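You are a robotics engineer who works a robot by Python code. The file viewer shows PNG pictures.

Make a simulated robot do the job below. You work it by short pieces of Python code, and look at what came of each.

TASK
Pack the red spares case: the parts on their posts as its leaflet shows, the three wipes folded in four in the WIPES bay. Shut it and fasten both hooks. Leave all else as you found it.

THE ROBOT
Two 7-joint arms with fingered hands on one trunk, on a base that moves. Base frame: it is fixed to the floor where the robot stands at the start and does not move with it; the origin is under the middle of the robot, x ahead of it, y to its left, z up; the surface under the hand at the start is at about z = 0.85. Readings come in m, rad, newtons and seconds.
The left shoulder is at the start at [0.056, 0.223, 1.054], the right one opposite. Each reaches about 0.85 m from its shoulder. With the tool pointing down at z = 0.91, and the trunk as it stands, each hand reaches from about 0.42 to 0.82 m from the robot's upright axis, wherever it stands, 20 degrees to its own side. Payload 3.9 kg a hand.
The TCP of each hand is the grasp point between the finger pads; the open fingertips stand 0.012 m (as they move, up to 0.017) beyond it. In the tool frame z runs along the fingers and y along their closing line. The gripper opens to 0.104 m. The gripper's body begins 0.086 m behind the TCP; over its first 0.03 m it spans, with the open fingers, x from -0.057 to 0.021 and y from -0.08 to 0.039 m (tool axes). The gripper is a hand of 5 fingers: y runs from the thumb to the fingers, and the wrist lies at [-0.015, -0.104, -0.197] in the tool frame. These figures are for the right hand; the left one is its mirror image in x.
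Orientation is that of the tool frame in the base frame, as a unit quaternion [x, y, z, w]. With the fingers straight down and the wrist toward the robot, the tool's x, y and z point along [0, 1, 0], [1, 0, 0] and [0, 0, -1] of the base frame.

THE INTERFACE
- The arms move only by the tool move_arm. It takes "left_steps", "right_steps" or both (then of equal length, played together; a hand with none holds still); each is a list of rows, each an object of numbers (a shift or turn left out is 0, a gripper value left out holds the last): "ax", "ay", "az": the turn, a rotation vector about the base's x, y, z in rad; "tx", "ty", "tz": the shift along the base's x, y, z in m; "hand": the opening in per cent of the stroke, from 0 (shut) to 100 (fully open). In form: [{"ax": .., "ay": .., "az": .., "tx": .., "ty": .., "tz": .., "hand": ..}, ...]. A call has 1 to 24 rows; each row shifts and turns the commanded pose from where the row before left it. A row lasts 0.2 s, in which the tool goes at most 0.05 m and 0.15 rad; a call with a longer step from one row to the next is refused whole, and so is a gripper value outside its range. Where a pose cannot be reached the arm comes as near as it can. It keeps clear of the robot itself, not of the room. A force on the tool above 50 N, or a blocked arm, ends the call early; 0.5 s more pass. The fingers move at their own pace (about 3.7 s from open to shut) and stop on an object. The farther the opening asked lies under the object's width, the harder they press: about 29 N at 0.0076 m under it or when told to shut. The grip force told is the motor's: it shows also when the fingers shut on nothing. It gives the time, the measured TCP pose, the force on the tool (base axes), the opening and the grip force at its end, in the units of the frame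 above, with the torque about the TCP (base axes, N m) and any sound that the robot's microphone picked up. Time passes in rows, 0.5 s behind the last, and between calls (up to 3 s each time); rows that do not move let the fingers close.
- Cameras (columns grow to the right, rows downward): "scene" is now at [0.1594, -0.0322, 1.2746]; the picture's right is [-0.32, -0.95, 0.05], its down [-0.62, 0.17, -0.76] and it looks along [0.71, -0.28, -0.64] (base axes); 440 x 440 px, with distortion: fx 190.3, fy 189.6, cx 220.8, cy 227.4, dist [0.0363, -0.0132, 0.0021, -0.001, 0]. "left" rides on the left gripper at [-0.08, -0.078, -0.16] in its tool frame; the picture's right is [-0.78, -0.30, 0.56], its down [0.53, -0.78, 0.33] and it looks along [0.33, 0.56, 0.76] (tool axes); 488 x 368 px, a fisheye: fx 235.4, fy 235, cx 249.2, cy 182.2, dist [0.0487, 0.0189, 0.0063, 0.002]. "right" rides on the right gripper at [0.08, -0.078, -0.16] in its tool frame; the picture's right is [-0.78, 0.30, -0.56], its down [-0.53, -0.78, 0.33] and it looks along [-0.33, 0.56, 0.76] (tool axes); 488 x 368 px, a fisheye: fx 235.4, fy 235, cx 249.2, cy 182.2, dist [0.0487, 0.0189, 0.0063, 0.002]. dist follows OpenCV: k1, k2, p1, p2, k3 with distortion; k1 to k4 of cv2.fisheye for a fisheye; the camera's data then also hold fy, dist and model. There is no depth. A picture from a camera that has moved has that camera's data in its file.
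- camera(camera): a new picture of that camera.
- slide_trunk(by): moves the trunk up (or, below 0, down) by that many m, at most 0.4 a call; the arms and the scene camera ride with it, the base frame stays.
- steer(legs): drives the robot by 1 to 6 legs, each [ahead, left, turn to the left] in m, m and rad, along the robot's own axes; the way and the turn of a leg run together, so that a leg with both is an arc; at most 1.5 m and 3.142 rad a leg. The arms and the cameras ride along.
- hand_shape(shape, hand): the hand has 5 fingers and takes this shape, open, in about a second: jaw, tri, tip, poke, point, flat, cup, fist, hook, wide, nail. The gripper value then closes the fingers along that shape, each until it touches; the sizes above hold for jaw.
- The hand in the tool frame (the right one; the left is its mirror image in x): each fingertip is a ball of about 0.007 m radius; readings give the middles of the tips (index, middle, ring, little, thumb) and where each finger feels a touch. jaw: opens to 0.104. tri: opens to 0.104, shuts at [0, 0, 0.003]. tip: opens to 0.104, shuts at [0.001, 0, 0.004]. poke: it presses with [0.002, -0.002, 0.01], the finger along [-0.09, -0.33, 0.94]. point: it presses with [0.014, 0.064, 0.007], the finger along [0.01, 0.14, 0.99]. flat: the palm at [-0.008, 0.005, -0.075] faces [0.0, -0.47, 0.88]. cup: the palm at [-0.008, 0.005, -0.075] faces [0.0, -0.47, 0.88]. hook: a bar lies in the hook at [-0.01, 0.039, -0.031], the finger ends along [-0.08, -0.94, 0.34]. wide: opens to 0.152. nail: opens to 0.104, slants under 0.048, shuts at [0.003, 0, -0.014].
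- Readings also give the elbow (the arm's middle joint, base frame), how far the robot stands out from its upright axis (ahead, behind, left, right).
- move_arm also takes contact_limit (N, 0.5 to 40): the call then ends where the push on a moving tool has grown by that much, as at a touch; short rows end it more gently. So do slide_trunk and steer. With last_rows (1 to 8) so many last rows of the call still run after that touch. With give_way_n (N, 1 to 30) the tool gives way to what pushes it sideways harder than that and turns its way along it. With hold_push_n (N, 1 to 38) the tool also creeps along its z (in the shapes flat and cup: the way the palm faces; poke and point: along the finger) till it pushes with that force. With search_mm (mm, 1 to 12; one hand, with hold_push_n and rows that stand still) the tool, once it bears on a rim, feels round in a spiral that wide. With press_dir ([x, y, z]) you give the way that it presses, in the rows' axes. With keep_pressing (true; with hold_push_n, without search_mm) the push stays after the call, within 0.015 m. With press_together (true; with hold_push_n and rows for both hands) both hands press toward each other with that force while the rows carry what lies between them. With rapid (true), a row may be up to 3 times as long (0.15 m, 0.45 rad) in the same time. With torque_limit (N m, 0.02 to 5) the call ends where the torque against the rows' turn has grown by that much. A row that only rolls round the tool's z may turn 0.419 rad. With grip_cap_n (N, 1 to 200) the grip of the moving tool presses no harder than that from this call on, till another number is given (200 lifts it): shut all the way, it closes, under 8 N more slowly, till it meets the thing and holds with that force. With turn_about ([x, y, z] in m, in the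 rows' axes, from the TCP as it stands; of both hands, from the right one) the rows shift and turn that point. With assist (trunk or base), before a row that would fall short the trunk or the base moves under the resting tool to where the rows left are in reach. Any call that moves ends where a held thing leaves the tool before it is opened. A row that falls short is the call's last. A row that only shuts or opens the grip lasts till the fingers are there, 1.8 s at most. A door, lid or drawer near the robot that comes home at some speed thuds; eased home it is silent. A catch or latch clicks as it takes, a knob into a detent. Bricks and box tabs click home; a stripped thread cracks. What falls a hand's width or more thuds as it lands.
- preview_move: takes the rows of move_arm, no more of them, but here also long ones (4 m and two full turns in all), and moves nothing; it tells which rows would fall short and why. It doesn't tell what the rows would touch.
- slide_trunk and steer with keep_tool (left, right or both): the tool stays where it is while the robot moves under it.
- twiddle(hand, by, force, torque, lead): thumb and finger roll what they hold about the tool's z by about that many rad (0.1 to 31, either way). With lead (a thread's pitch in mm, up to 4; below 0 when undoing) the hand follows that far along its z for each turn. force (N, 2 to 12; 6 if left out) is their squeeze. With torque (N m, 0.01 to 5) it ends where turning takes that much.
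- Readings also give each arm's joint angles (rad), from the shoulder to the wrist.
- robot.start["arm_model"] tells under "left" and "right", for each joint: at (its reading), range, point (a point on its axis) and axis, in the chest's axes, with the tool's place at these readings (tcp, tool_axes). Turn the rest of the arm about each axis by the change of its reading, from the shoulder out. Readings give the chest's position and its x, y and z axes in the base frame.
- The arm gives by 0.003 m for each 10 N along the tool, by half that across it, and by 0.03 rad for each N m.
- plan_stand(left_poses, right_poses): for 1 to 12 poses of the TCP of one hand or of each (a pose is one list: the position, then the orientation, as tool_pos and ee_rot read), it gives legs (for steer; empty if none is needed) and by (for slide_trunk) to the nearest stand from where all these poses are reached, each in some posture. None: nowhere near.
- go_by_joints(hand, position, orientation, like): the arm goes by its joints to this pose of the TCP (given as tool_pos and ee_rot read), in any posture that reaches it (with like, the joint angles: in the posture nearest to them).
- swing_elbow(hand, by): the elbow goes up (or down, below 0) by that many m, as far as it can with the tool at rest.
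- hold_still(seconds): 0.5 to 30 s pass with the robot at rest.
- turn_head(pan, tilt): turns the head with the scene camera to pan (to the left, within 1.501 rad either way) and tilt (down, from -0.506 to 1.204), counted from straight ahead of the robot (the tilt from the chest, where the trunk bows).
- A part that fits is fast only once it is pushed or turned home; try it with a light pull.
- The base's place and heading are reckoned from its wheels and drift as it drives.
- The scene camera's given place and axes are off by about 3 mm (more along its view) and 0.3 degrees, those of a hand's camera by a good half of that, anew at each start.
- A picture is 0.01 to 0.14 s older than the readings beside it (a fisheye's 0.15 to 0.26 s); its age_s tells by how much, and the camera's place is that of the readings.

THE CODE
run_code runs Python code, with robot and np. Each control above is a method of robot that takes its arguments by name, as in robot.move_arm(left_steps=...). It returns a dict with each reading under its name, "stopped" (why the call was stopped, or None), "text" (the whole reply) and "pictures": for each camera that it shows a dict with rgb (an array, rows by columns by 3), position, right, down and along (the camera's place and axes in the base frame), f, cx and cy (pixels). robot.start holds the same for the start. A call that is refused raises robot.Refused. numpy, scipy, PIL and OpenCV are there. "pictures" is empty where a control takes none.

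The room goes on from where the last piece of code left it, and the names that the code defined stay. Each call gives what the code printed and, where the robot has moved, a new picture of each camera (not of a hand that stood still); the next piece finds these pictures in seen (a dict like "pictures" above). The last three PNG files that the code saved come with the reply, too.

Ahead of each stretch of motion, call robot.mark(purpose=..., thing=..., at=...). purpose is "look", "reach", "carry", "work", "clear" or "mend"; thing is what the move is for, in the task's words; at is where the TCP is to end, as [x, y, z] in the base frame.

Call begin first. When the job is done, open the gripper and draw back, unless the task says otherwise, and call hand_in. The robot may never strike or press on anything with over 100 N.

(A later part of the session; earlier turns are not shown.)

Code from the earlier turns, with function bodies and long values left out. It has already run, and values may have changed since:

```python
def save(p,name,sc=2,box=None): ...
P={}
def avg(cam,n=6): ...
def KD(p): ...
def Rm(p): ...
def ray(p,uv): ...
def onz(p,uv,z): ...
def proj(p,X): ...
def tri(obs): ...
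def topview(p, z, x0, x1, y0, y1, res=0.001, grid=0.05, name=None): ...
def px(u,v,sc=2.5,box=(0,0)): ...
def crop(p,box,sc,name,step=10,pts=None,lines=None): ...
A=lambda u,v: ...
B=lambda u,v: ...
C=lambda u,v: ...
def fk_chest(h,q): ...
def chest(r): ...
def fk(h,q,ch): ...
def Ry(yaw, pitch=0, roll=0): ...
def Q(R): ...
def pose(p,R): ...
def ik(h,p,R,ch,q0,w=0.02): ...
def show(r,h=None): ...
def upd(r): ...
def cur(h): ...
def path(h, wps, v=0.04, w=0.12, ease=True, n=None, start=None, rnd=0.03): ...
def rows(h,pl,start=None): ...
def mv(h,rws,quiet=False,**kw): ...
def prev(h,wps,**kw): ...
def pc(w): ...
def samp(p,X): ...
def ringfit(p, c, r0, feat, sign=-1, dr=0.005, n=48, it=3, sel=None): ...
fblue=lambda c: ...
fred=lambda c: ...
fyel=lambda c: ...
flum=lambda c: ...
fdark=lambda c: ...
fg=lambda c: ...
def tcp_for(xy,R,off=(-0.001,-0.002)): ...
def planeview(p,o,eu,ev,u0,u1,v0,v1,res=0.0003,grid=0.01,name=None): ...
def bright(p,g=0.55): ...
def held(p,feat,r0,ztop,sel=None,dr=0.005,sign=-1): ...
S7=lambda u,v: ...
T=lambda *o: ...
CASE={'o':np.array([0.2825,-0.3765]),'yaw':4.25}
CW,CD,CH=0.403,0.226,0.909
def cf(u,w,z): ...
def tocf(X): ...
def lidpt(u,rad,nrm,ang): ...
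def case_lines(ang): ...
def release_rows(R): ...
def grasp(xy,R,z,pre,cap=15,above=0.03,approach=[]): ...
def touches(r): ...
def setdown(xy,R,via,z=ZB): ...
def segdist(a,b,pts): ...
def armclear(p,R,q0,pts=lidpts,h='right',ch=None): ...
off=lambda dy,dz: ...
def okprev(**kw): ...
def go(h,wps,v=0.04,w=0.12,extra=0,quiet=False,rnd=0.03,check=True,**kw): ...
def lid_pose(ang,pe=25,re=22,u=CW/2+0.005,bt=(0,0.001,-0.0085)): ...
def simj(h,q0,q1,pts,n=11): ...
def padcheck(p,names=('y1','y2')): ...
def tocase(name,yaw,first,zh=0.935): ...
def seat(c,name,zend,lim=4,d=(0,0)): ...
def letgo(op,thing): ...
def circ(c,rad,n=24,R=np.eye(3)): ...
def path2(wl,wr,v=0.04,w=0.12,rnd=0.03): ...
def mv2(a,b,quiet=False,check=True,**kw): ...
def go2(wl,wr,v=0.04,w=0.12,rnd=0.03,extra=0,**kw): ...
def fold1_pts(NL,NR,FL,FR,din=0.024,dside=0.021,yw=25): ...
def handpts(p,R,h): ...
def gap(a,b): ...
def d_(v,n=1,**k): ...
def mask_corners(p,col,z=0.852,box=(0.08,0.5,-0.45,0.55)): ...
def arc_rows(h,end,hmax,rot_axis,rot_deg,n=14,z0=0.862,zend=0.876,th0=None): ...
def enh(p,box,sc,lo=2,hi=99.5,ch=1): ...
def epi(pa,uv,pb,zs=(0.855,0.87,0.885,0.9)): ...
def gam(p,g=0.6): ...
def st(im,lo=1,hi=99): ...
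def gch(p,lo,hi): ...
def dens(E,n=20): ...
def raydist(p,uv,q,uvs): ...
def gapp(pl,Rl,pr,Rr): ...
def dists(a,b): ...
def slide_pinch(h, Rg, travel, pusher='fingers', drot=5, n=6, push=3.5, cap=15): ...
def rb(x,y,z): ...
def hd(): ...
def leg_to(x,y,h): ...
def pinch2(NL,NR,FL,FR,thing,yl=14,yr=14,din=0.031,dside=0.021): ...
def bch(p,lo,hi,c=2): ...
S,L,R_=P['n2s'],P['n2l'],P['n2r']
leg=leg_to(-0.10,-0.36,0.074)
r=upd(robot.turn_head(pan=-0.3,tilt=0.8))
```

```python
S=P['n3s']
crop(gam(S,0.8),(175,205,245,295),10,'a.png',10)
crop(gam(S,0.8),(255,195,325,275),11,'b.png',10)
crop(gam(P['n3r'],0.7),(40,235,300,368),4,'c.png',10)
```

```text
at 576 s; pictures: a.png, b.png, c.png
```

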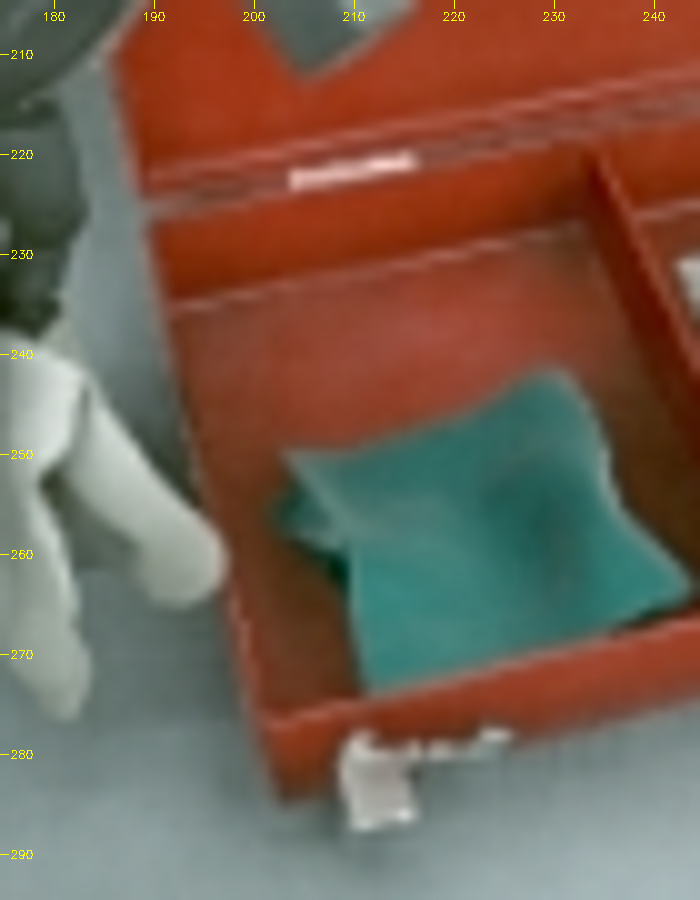

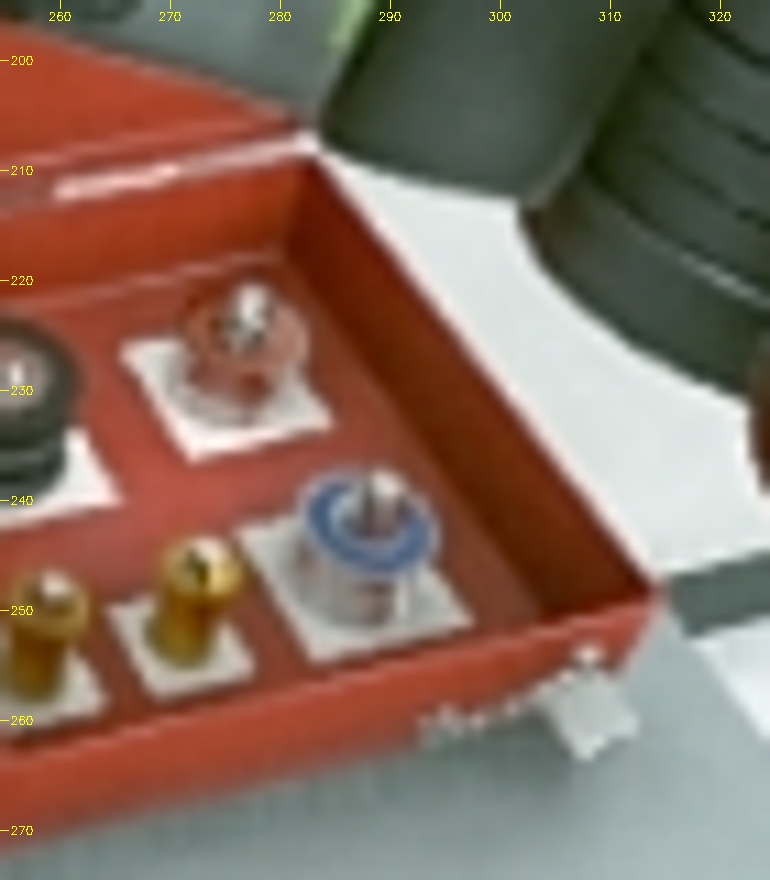

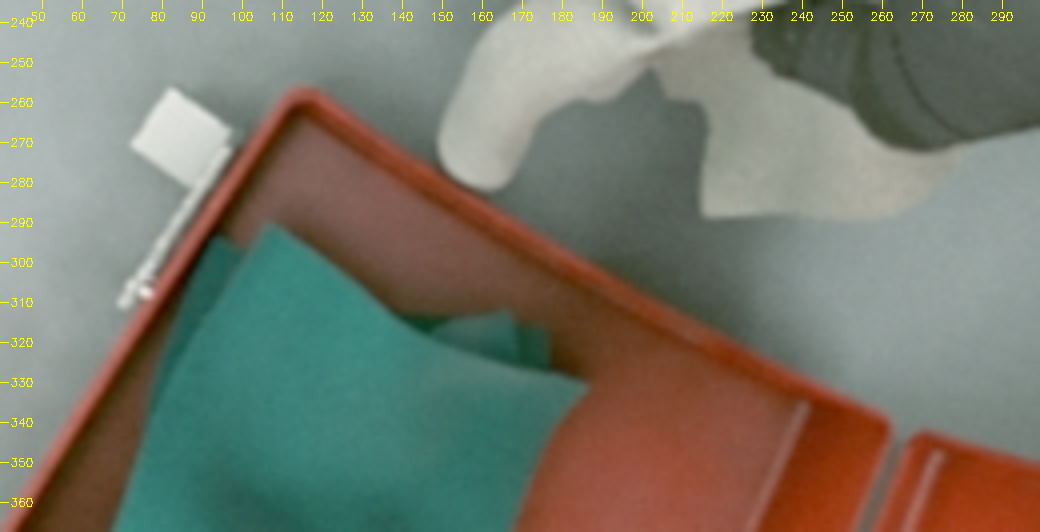

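```python
from scipy.optimize import least_squares
S,L,R_=P['n3s'],P['n3l'],P['n3r']
print('FL',tri([(S,(200.3,277.2)),(R_,(114,254.5))]),onz(R_,(114,254.5),0.912),onz(S,(200.3,277.2),0.91))
print('BL',tri([(S,(189,227)),(R_,(263.5,339.5))]),onz(R_,(263.5,339.5),0.912),onz(S,(189,227),0.91))
print('FR',onz(S,(315,249),0.91),'BR',onz(S,(283.5,208.7),0.91))
obs=[(S,(200.3,277.2),(0,0)),(S,(189,227),(0,CD)),(S,(315,249),(CW,0)),(S,(283.5,208.7),(CW,CD))]
def fitcase(obs,z=CH):
    def f(x):
        CASE['o']=np.array(x[:2]);CASE['yaw']=x[2]
        return np.concatenate([proj(p,[cf(u,w,z)])[0]-uv for p,uv,(u,w) in obs])
    s=least_squares(f,[*CASE['o'],CASE['yaw']]);f(s.x);return s.x,np.round(s.fun,1)
print(fitcase(obs))
print(fitcase([(R_,(114,254.5),(0,0)),(R_,(263.5,339.5),(0,CD))],0.912))
print(CASE)
S2,L2,R2=P['n2s'],P['n2l'],P['n2r']
pr=np.array([0.2443,0.0804,1.0317])
for n,o in dict(nearL=[(S2,(232.5,260)),(L2,(243.5,96)),(R2,(148.5,216))],nearR=[(S2,(247,252)),(R2,(158,279))],neartop=[(S2,(237,236.5)),(L2,(198,66)),(R2,(187,205))],fartop=[(L2,(161,117)),(S2,(232,211))],farR=[(L2,(218,148)),(R2,(216,288))]).items():
    q,e=tri(o);print(n,np.round(q-pr,3),e)
```

```text
FL (array([ 0.2702, -0.3914,  0.9159]), [array([ 0.7, -0. ]), array([ 1.5, -1.4])]) [ 0.2698 -0.3932  0.912 ] [ 0.274  -0.3894  0.91  ]
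BL (array([ 0.5041, -0.3831,  0.9023]), [array([0.2, 0.2]), array([ 0.7, -0.3])]) [ 0.4953 -0.3851  0.912 ] [ 0.4976 -0.3822  0.91  ]
FR [ 0.2889 -0.7963  0.91  ] BR [ 0.5122 -0.7891  0.91  ]
(array([ 0.2743, -0.3912,  1.8346]), array([ 0.6, -0. ,  0.4, -0.3, -0.4,  0.7, -0.7,  0.1]))
(array([ 0.2697, -0.3933,  2.0792]), array([-0.1, -0.1,  0.1,  0.1]))
{'o': array([ 0.2697, -0.3933]), 'yaw': np.float64(2.079234266460543)}
nearL [-0.063 -0.011 -0.098] [array([0.7, 0.7]), array([-0.5,  0.2]), array([ 1.8, -1.4])]
nearR [-0.01  -0.056 -0.123] [array([1.2, 0.6]), array([ 2.9, -2.2])]
neartop [-0.047 -0.017  0.003] [array([0.8, 0.1]), array([ 1. , -0.1]), array([ 3.2, -1.2])]
fartop [ 0.057  0.01  -0.004] [array([0.1, 0. ]), array([ 0. , -0.1])]
farR [ 0.069 -0.023 -0.168] [array([-3.4,  1.5]), array([-5.2, -2.2])]
at 576 s; pictures: none, as the robot has not moved
```

```python
CASE['o']=np.array([0.2705,-0.3928]);CASE['yaw']=1.95
W=0.150
wps=[(cf(-0.058,0.135,1.003),Ry(92,3)),(cf(0.0,W,0.988),Ry(89,8)),(cf(0.05,W,0.970),Ry(89,12)),(cf(0.10,W,0.948),Ry(89,14)),(cf(0.136,W,0.926),Ry(89,14))]
robot.mark(purpose='carry',thing='white wipe into the WIPES bay',at=[float(x) for x in cf(0.14,W,0.897)])
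r=go('right',wps,v=0.02,rnd=0.025)
P['n4s']=avg('scene',6);P['n4l']=avg('left',3);P['n4r']=avg('right',3)
crop(gam(P['n4s'],0.8),(165,195,275,295),8,'a.png',10)
crop(gam(P['n4l'],0.7),(130,40,280,180),6,'b.png',10)
crop(gam(P['n4r'],0.8),(60,80,400,368),3,'c.png',20,lines=case_lines(103))
```

```text
{'time': 579.9, 'stopped': None, 'right_tool_pos': [0.4248, -0.5237, 0.9261], 'right_ee_rot': [0.008, 0.993, 0.12, -0.001], 'right_force': [0.1, -0.6, 0.2], 'right_grip_width': 0.0, 'right_gripper_force': 11.5, 'right_joint angles': [1.042, 0.756, -1.075, 1.215, 2.023, -1.21, -1.304], 'right_elbow': [0.154, -0.781, 1.112]}
  >> right joints allow a turn about the tool's z of: [3.84, -1.745]
  >> stops so far: 1, the hardest at 61 N
at 580 s; pictures: scene, right, a.png, b.png, c.png
```

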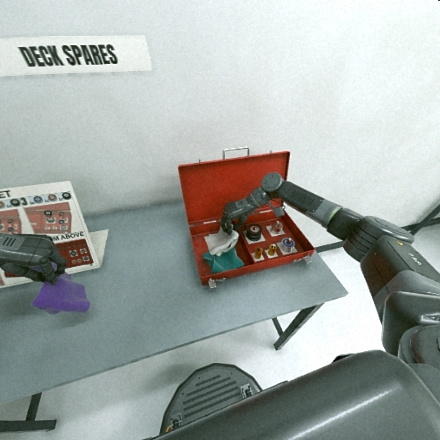

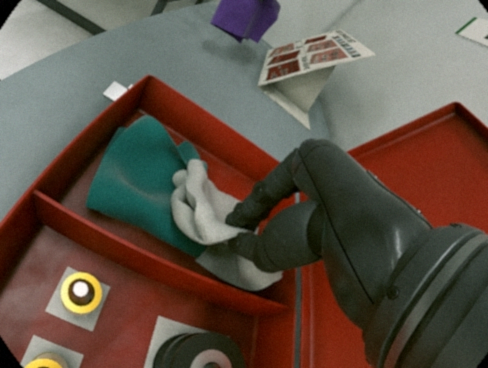

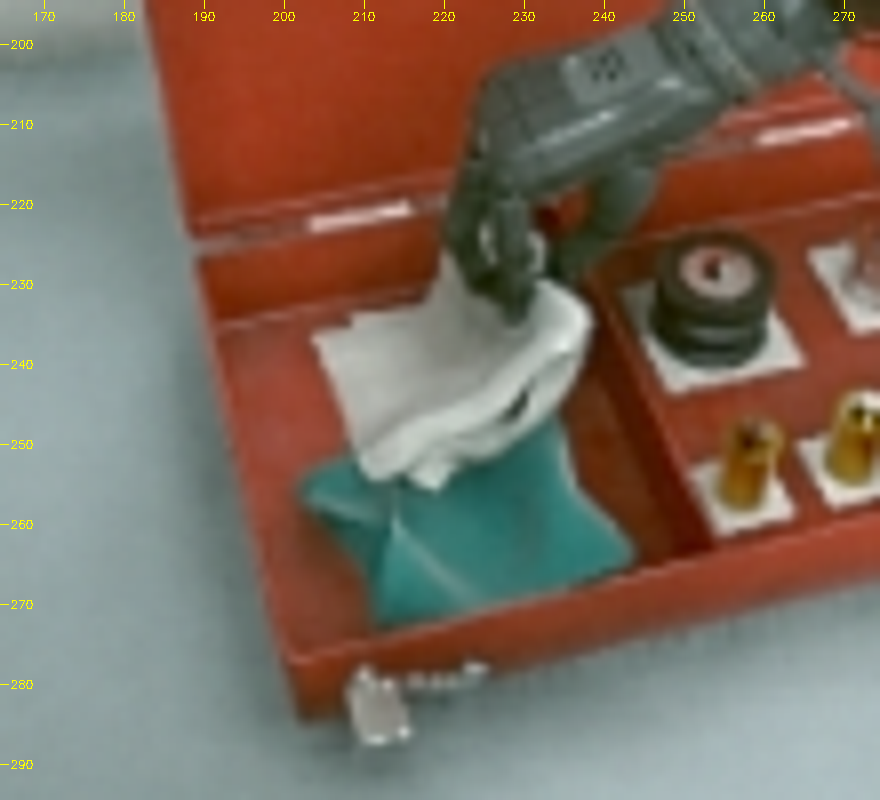

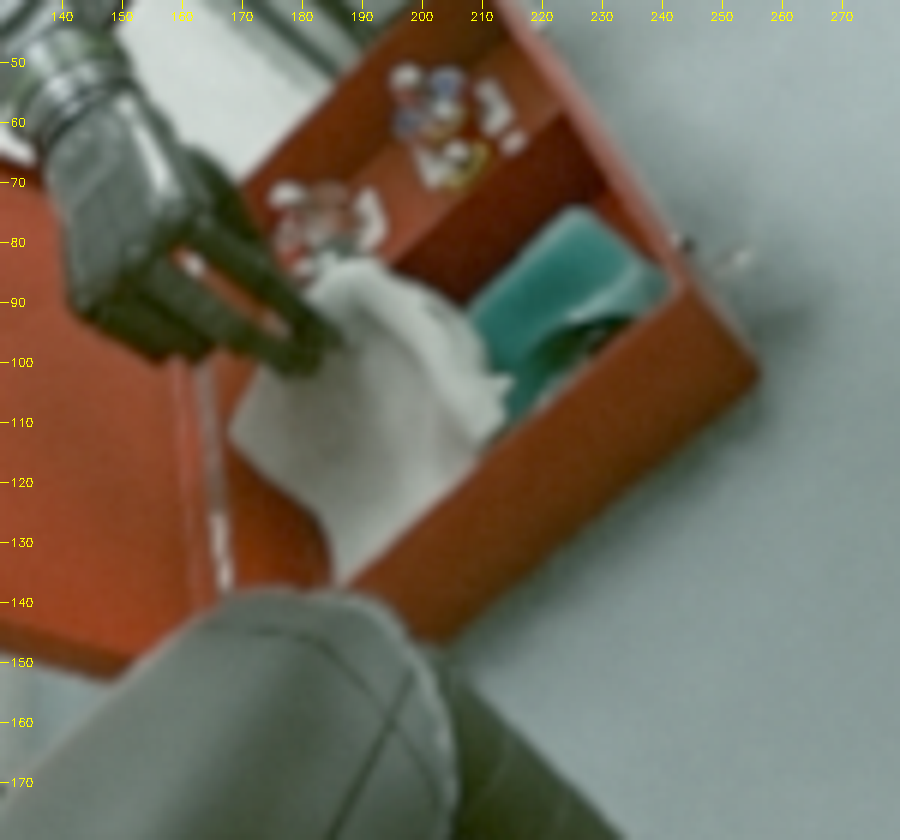

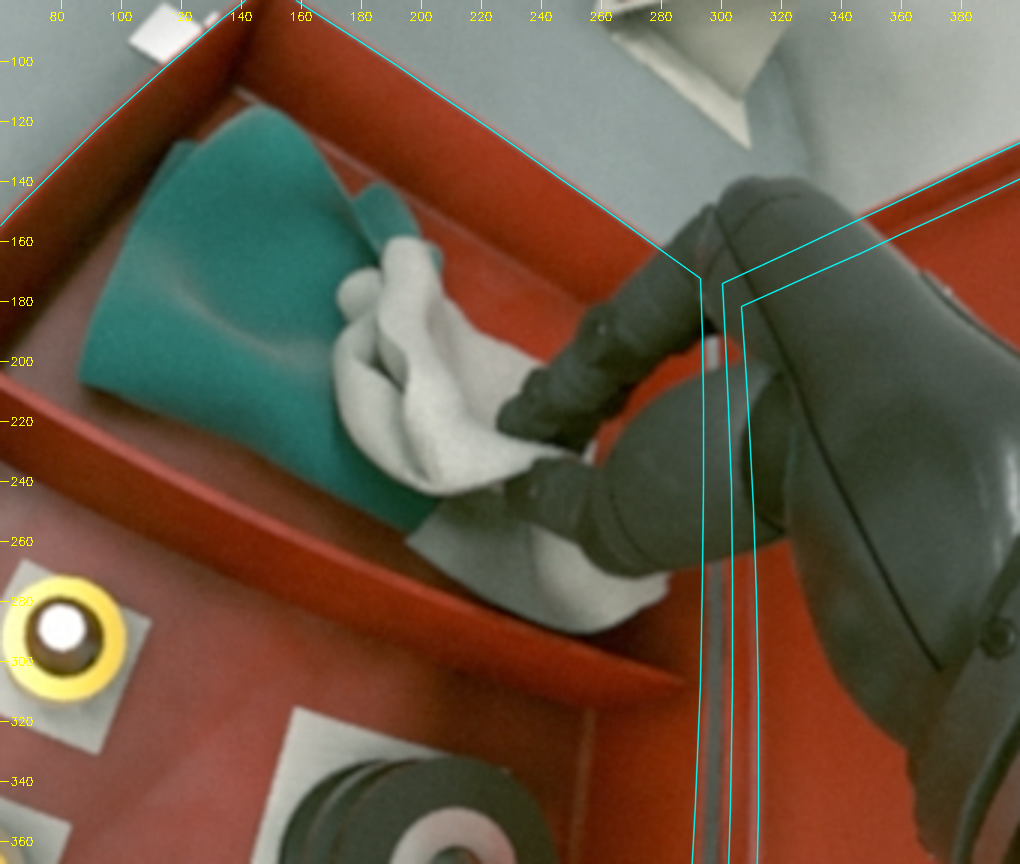

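```python
S,L,R_=P['n4s'],P['n4l'],P['n4r']
for uv in [(195,260),(225,282),(255,290),(282,277),(205,245),(240,255)]:
    print(uv,[np.round(tocf(onz(R_,uv,z)),3) for z in (0.86,0.88,0.90,0.92)])
for uv in [(203.5,236),(208,234),(211,253),(218,255),(202,255),(212,272),(243,264)]:
    print('S',uv,[np.round(tocf(onz(S,uv,z)),3) for z in (0.86,0.88)])
crop(gam(R_,0.7),(150,130,310,310),5.5,'c.png',10)
crop(gam(S,0.9),(195,218,250,278),15,'a.png',10)
```

```text
(195, 260) [array([0.152, 0.141, 0.86 ]), array([0.161, 0.134, 0.88 ]), array([0.17 , 0.126, 0.9  ]), array([0.18 , 0.119, 0.92 ])]
(225, 282) [array([0.161, 0.178, 0.86 ]), array([0.17 , 0.167, 0.88 ]), array([0.178, 0.156, 0.9  ]), array([0.186, 0.145, 0.92 ])]
(255, 290) [array([0.158, 0.217, 0.86 ]), array([0.167, 0.202, 0.88 ]), array([0.175, 0.187, 0.9  ]), array([0.184, 0.172, 0.92 ])]
(282, 277) [array([0.129, 0.256, 0.86 ]), array([0.141, 0.237, 0.88 ]), array([0.152, 0.219, 0.9  ]), array([0.164, 0.2  , 0.92 ])]
(205, 245) [array([0.132, 0.147, 0.86 ]), array([0.143, 0.139, 0.88 ]), array([0.154, 0.131, 0.9  ]), array([0.165, 0.123, 0.92 ])]
(240, 255) [array([0.125, 0.191, 0.86 ]), array([0.137, 0.179, 0.88 ]), array([0.148, 0.166, 0.9  ]), array([0.16 , 0.154, 0.92 ])]
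S (203.5, 236) [array([0.049, 0.21 , 0.86 ]), array([0.046, 0.193, 0.88 ])]
S (208, 234) [array([0.069, 0.216, 0.86 ]), array([0.066, 0.199, 0.88 ])]
S (211, 253) [array([0.058, 0.12 , 0.86 ]), array([0.055, 0.105, 0.88 ])]
S (218, 255) [array([0.081, 0.104, 0.86 ]), array([0.077, 0.09 , 0.88 ])]
S (202, 255) [array([0.024, 0.12 , 0.86 ]), array([0.022, 0.106, 0.88 ])]
S (212, 272) [array([0.042, 0.041, 0.86 ]), array([0.04 , 0.029, 0.88 ])]
S (243, 264) [array([0.157, 0.042, 0.86 ]), array([0.151, 0.03 , 0.88 ])]
at 580 s; pictures: c.png, a.png
```

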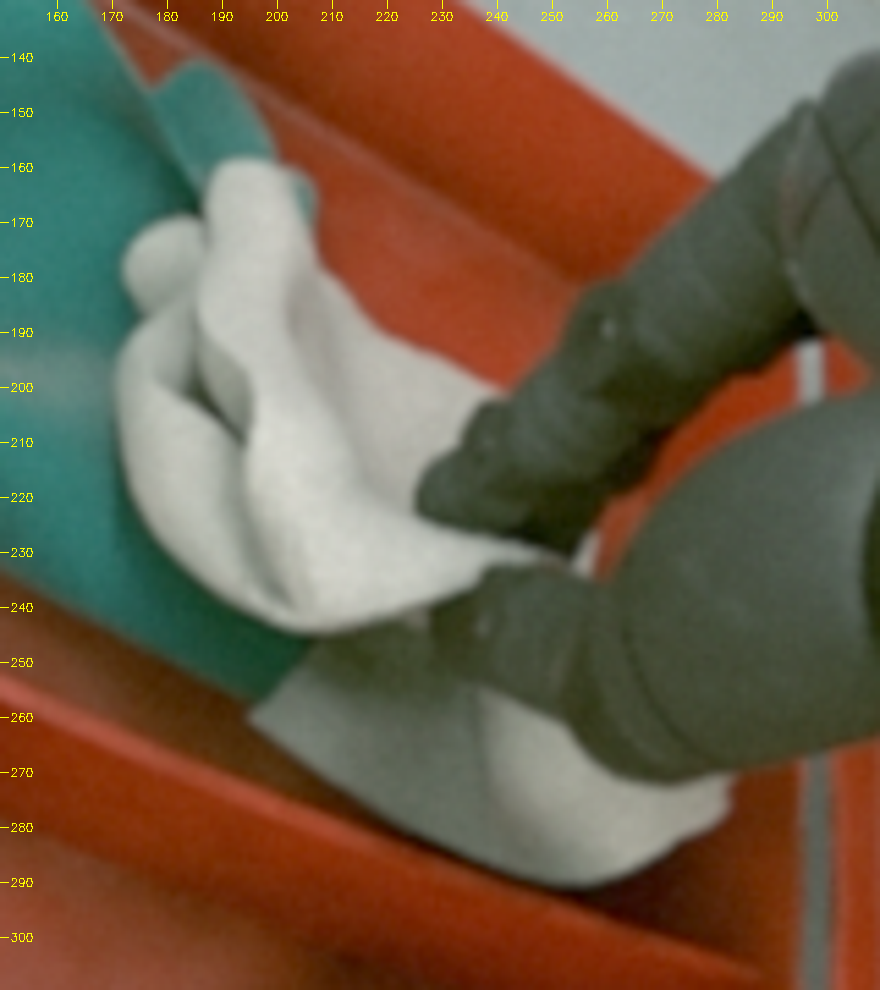

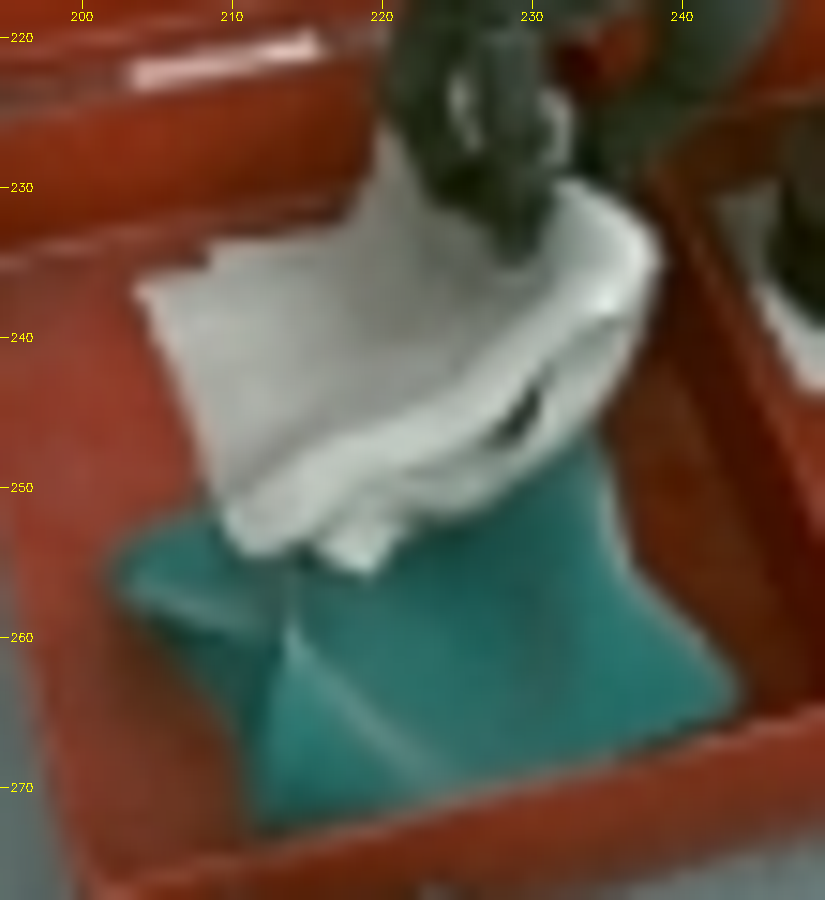

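```python
robot.mark(purpose='mend',thing='white wipe (a corner tucked under): lift it to lay it anew',at=[float(x) for x in cf(0.115,0.155,1.02)])
r=go('right',[(cf(0.095,0.152,0.975),Ry(89,6)),(cf(0.085,0.155,1.005),Ry(89,2)),(cf(0.115,0.155,1.022),Ry(89,0))],v=0.022,rnd=0.02)
P['n5s']=avg('scene',6);P['n5l']=avg('left',3);P['n5r']=avg('right',3)
crop(gam(P['n5s'],0.85),(185,190,260,285),10,'a.png',10)
crop(gam(P['n5l'],0.7),(130,40,280,180),6,'b.png',10)
crop(gam(P['n5r'],0.75),(100,140,320,320),4.5,'c.png',20)
```

```text
{'time': 581.9, 'stopped': None, 'right_tool_pos': [0.4293, -0.5023, 1.0219], 'right_ee_rot': [0.009, 1.0, 0.002, 0.004], 'right_force': [-0.1, -0.6, -0.1], 'right_grip_width': 0.0, 'right_gripper_force': 11.9, 'right_joint angles': [1.328, 0.716, -1.185, 1.346, 1.848, -1.335, -0.944], 'right_elbow': [0.187, -0.769, 1.175]}
  >> right joints allow a turn about the tool's z of: [3.84, -1.92]
  >> stops so far: 1, the hardest at 61 N
at 583 s; pictures: scene, right, a.png, b.png, c.png
```

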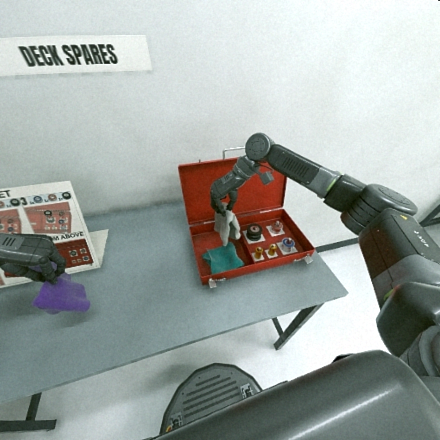

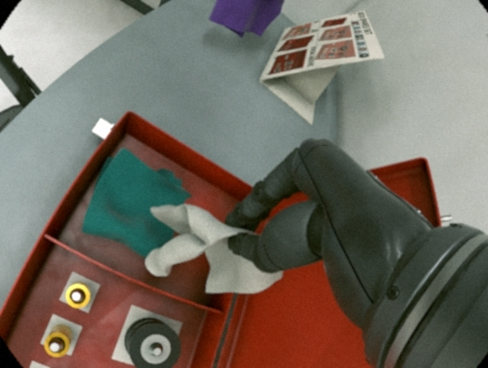

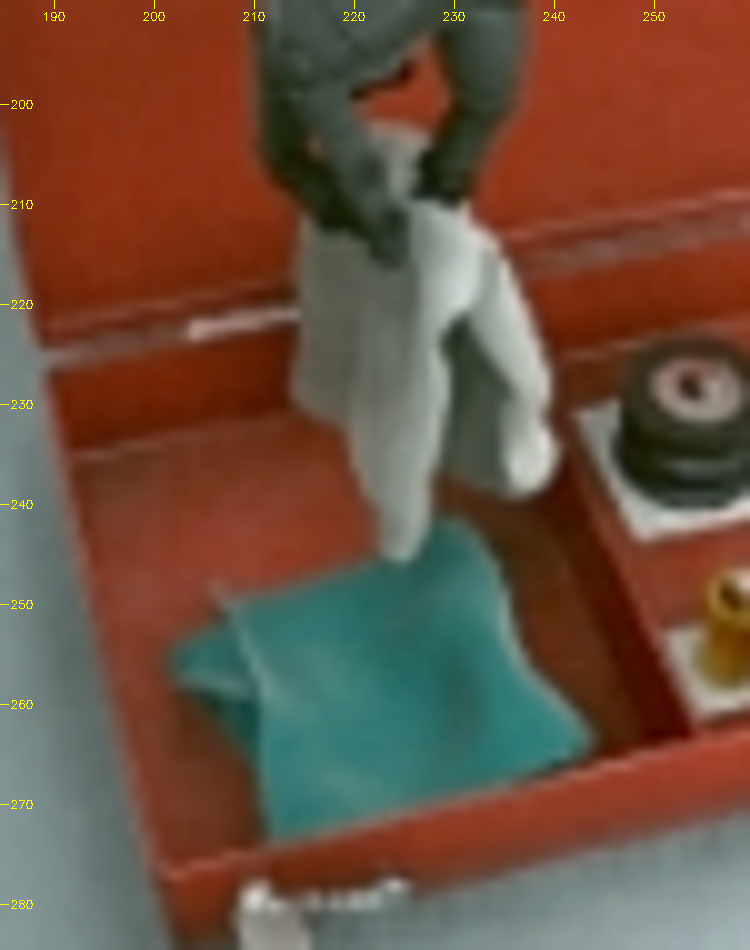

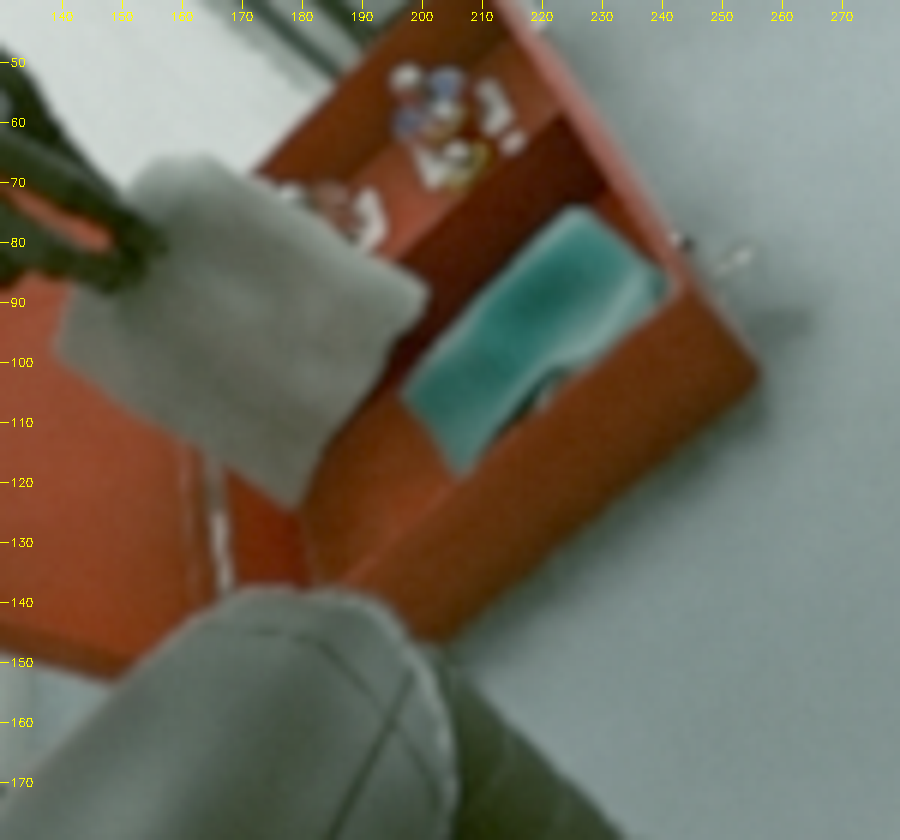

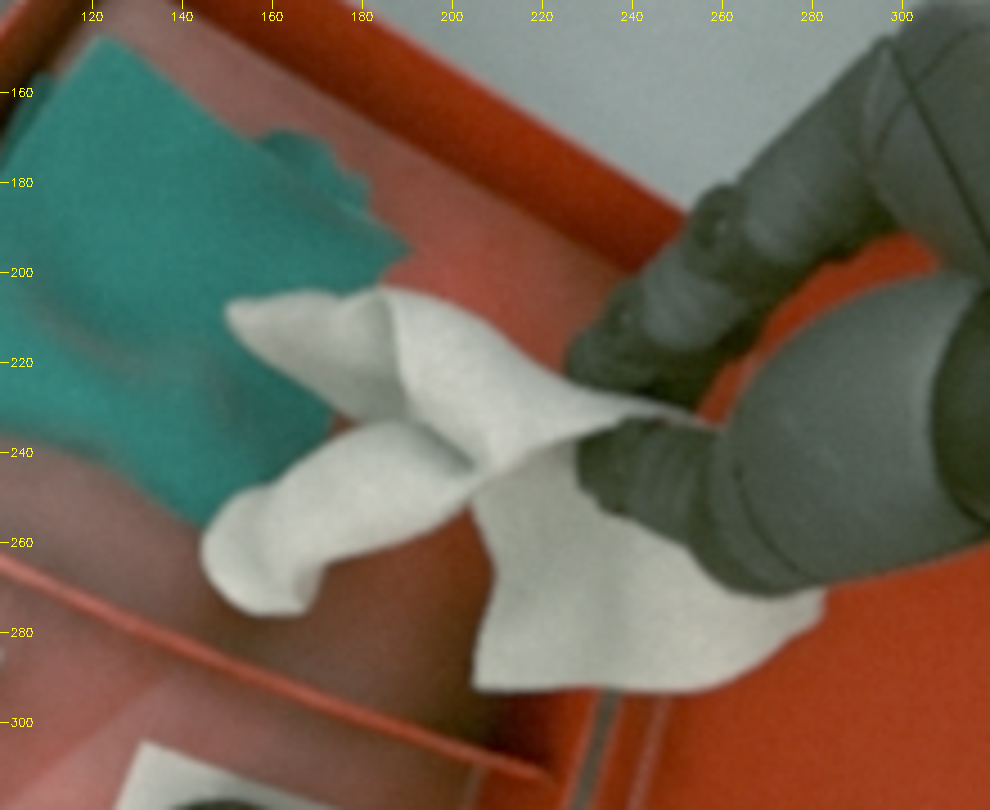

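```python
S,L,R_=P['n5s'],P['n5l'],P['n5r']
print(tocf(cur('right')[0]))
for n,o in dict(nearF=[(S,(224.5,245)),(L,(201,88)),(R_,(150.5,209))],farF=[(S,(214,230)),(L,(178,124))],fartop=[(L,(139,97)),(S,(222,203))],nearT=[(S,(237.5,238)),(R_,(155,270))],farT=[(R_,(205,293)),(S,(233,228))],neartop=[(S,(229,221)),(L,(163,66)),(R_,(186,204))],
   tealFR=[(S,(230.5,241.5)),(L,(197,105))],tealFL=[(S,(206,248.5)),(L,(206.5,119)),(R_,(191,195))],tealNR=[(S,(244,263.5)),(L,(226,74))],tealNL=[(S,(212,273)),(L,(241,87)),(R_,(123,147))]).items():
    q,e=tri(o);print(n,np.round(tocf(q),3),e)
```

```text
[0.1148 0.155  1.0219]
nearF [0.104 0.09  0.923] [array([1. , 0.9]), array([-1. ,  0.5]), array([ 1.8, -1.8])]
farF [0.09  0.197 0.899] [array([-0.1, -0.3]), array([ 0.4, -0.1])]
fartop [0.125 0.211 1.015] [array([ 0.4, -0. ]), array([-0.1, -0.3])]
nearT [0.163 0.126 0.906] [array([0.3, 0.1]), array([ 1.1, -0.6])]
farT [0.167 0.198 0.887] [array([-1.4,  0.6]), array([-0.4, -0.3])]
neartop [0.121 0.107 1.024] [array([0.6, 0. ]), array([ 1.3, -0.5]), array([ 5.7, -0.8])]
tealFR [0.141 0.142 0.873] [array([0. , 0.1]), array([-0.2,  0. ])]
tealFL [0.046 0.129 0.879] [array([1., 0.]), array([-1.8,  1.9]), array([-2.7, -2.7])]
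tealNR [0.154 0.028 0.879] [array([0. , 0.8]), array([-1. ,  0.1])]
tealNL [0.04  0.016 0.889] [array([0.8, 1. ]), array([-2.6,  2.2]), array([-2.2, -2.7])]
at 583 s; pictures: none, as the robot has not moved
```

```python
W=0.153
robot.mark(purpose='mend',thing='white wipe: lay it in the WIPES bay from the divider leftward',at=[float(x) for x in cf(0.045,W,0.893)])
r=go('right',[(cf(0.122,W,0.998),Ry(90,0)),(cf(0.178,W,0.992),Ry(90,0)),(cf(0.178,W,0.980),Ry(90,0)),(cf(0.13,W,0.968),Ry(90,0)),(cf(0.09,W,0.946),Ry(90,-3)),(cf(0.058,W,0.916),Ry(90,-5))],v=0.013,rnd=0.008)
P['n6s']=avg('scene',6);P['n6l']=avg('left',3);P['n6r']=avg('right',3)
crop(gam(P['n6s'],0.85),(185,205,260,285),11,'a.png',10)
crop(gam(P['n6l'],0.7),(150,50,280,170),6,'b.png',10)
crop(gam(P['n6r'],0.75),(60,130,320,368),4,'c.png',20)
```

```text
{'time': 587.7, 'stopped': None, 'right_tool_pos': [0.4257, -0.4463, 0.9162], 'right_ee_rot': [-0.001, 0.999, -0.045, -0.003], 'right_force': [0.0, -0.8, 0.2], 'right_grip_width': 0.0, 'right_gripper_force': 12.4, 'right_joint angles': [1.218, 0.552, -1.297, 1.267, 1.695, -1.196, -0.925], 'right_elbow': [0.203, -0.722, 1.135]}
  >> right joints allow a turn about the tool's z of: [4.014, -1.222]
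  >> stops so far: 1, the hardest at 61 N
at 588 s; pictures: scene, right, a.png, b.png, c.png
```

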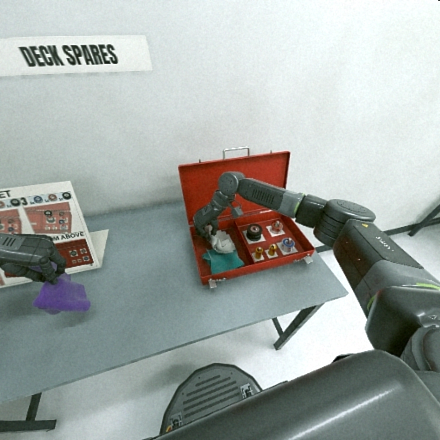

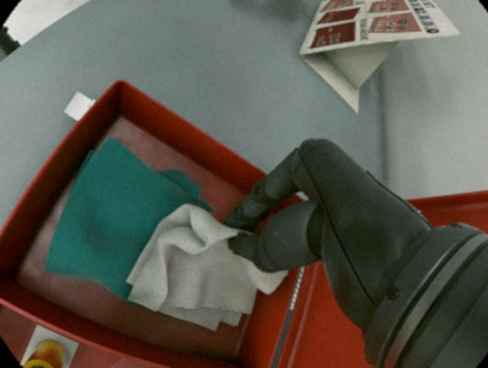

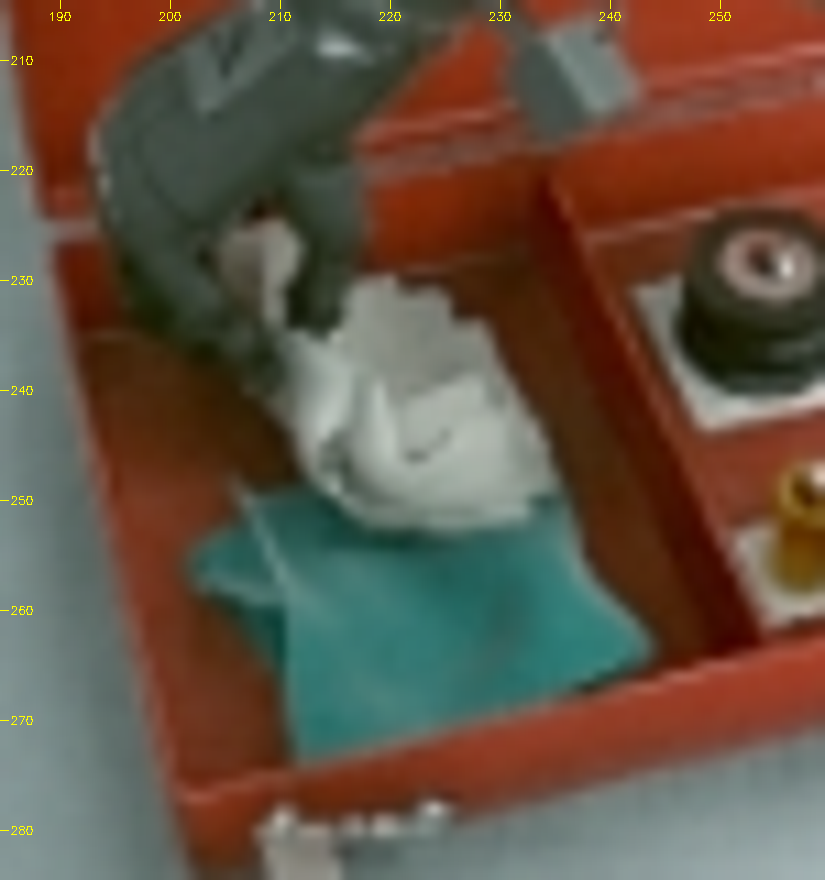

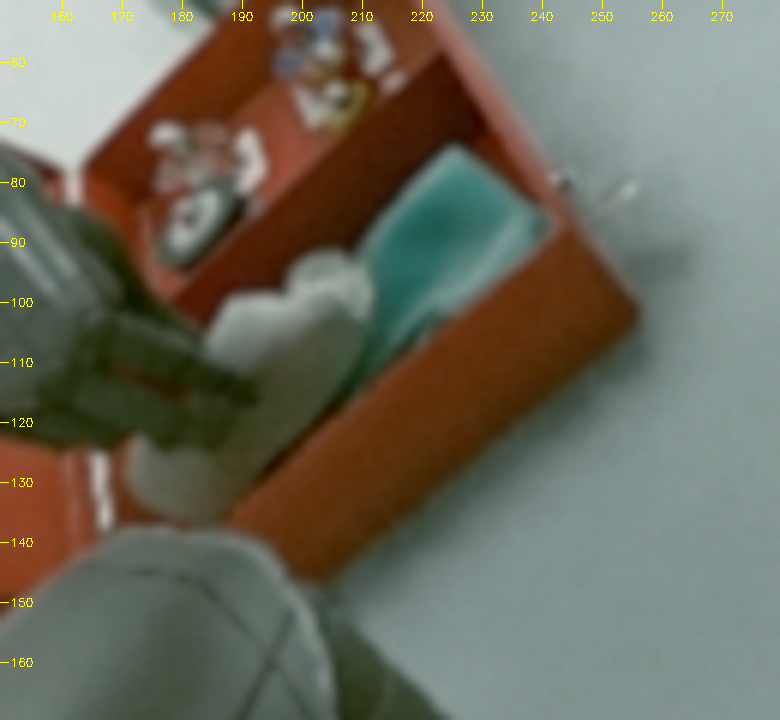

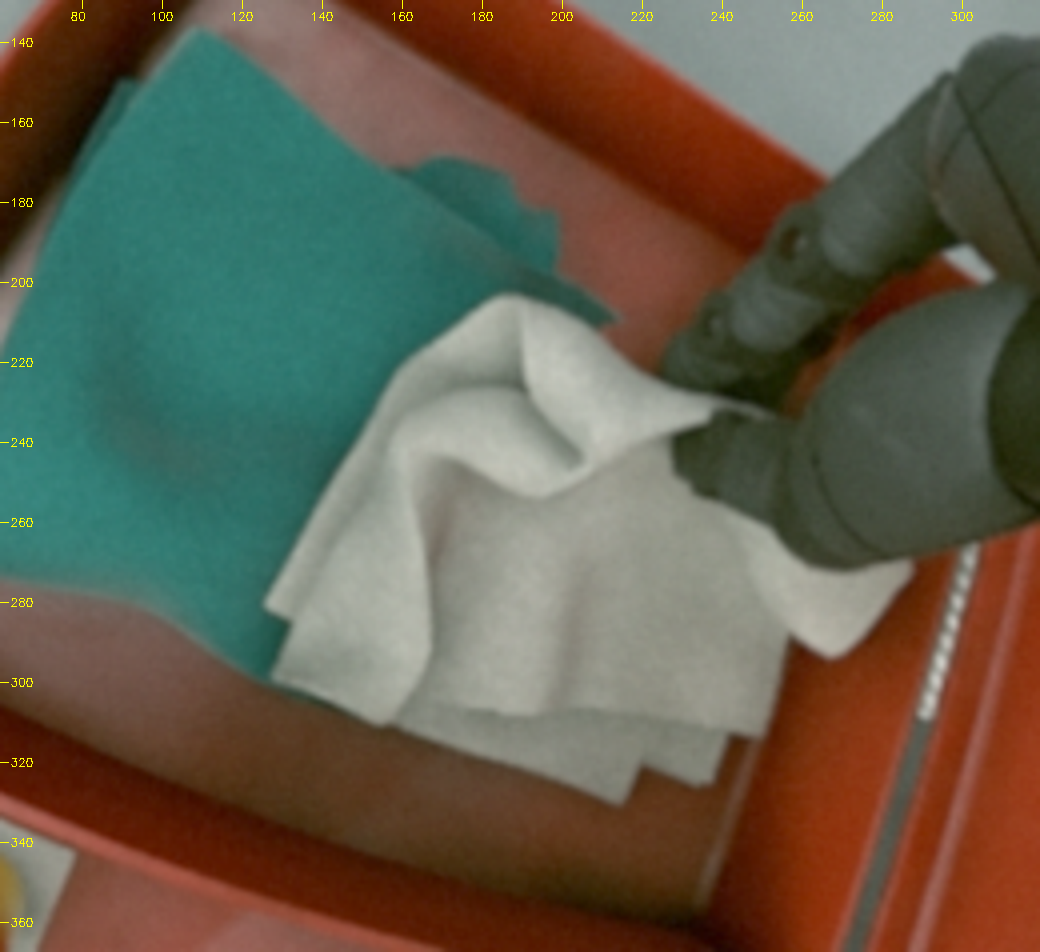

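```python
robot.mark(purpose='carry',thing='white wipe: set its crease down in the WIPES bay',at=[float(x) for x in cf(0.038,0.15,0.893)])
r=go('right',[(cf(0.038,0.150,0.893),Ry(90,-3))],v=0.01,quiet=True);print(r['right_force'],r['stopped'])
robot.mark(purpose='clear',thing='white wipe',at=[float(x) for x in cf(0.12,0.12,1.04)])
r=mv('right',[dict(hand=pc(0.022)),dict(tx=0.0,hand=pc(0.022))],quiet=True);print(r['right_force'],r['right_grip_width'])
r=go('right',[(cf(0.034,0.150,0.912),Ry(90,0),pc(0.024)),(cf(0.03,0.148,0.945),Ry(90,0),pc(0.03)),(cf(0.06,0.135,1.0),Ry(80,0),pc(0.04)),(cf(0.12,0.12,1.04),Ry(62,0),pc(0.04))],v=0.022,rnd=0.015)
P['n7s']=avg('scene',6);P['n7l']=avg('left',3);P['n7r']=avg('right',3)
crop(gam(P['n7s'],0.85),(185,205,260,285),11,'a.png',10)
crop(gam(P['n7l'],0.7),(150,50,280,170),6,'b.png',10)
crop(gam(P['n7r'],0.75),(60,90,320,330),4,'c.png',20)
```

```text
[0.0, -0.9, 0.2] None
[-2.3, -15.2, 4.9] 0.0223
{'time': 593.7, 'stopped': None, 'right_tool_pos': [0.3939, -0.5003, 1.039], 'right_ee_rot': [0.241, 0.97, -0.005, -0.002], 'right_force': [0.0, -0.7, 0.2], 'right_grip_width': 0.04, 'right_gripper_force': 0.1, 'right_joint angles': [1.326, 0.89, -1.204, 1.744, 1.583, -1.141, -0.232], 'right_elbow': [0.151, -0.813, 1.184]}
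  >> right joints allow a turn about the tool's z of: [3.142, -2.618]
  >> stops so far: 1, the hardest at 61 N
at 594 s; pictures: scene, right, a.png, b.png, c.png
```

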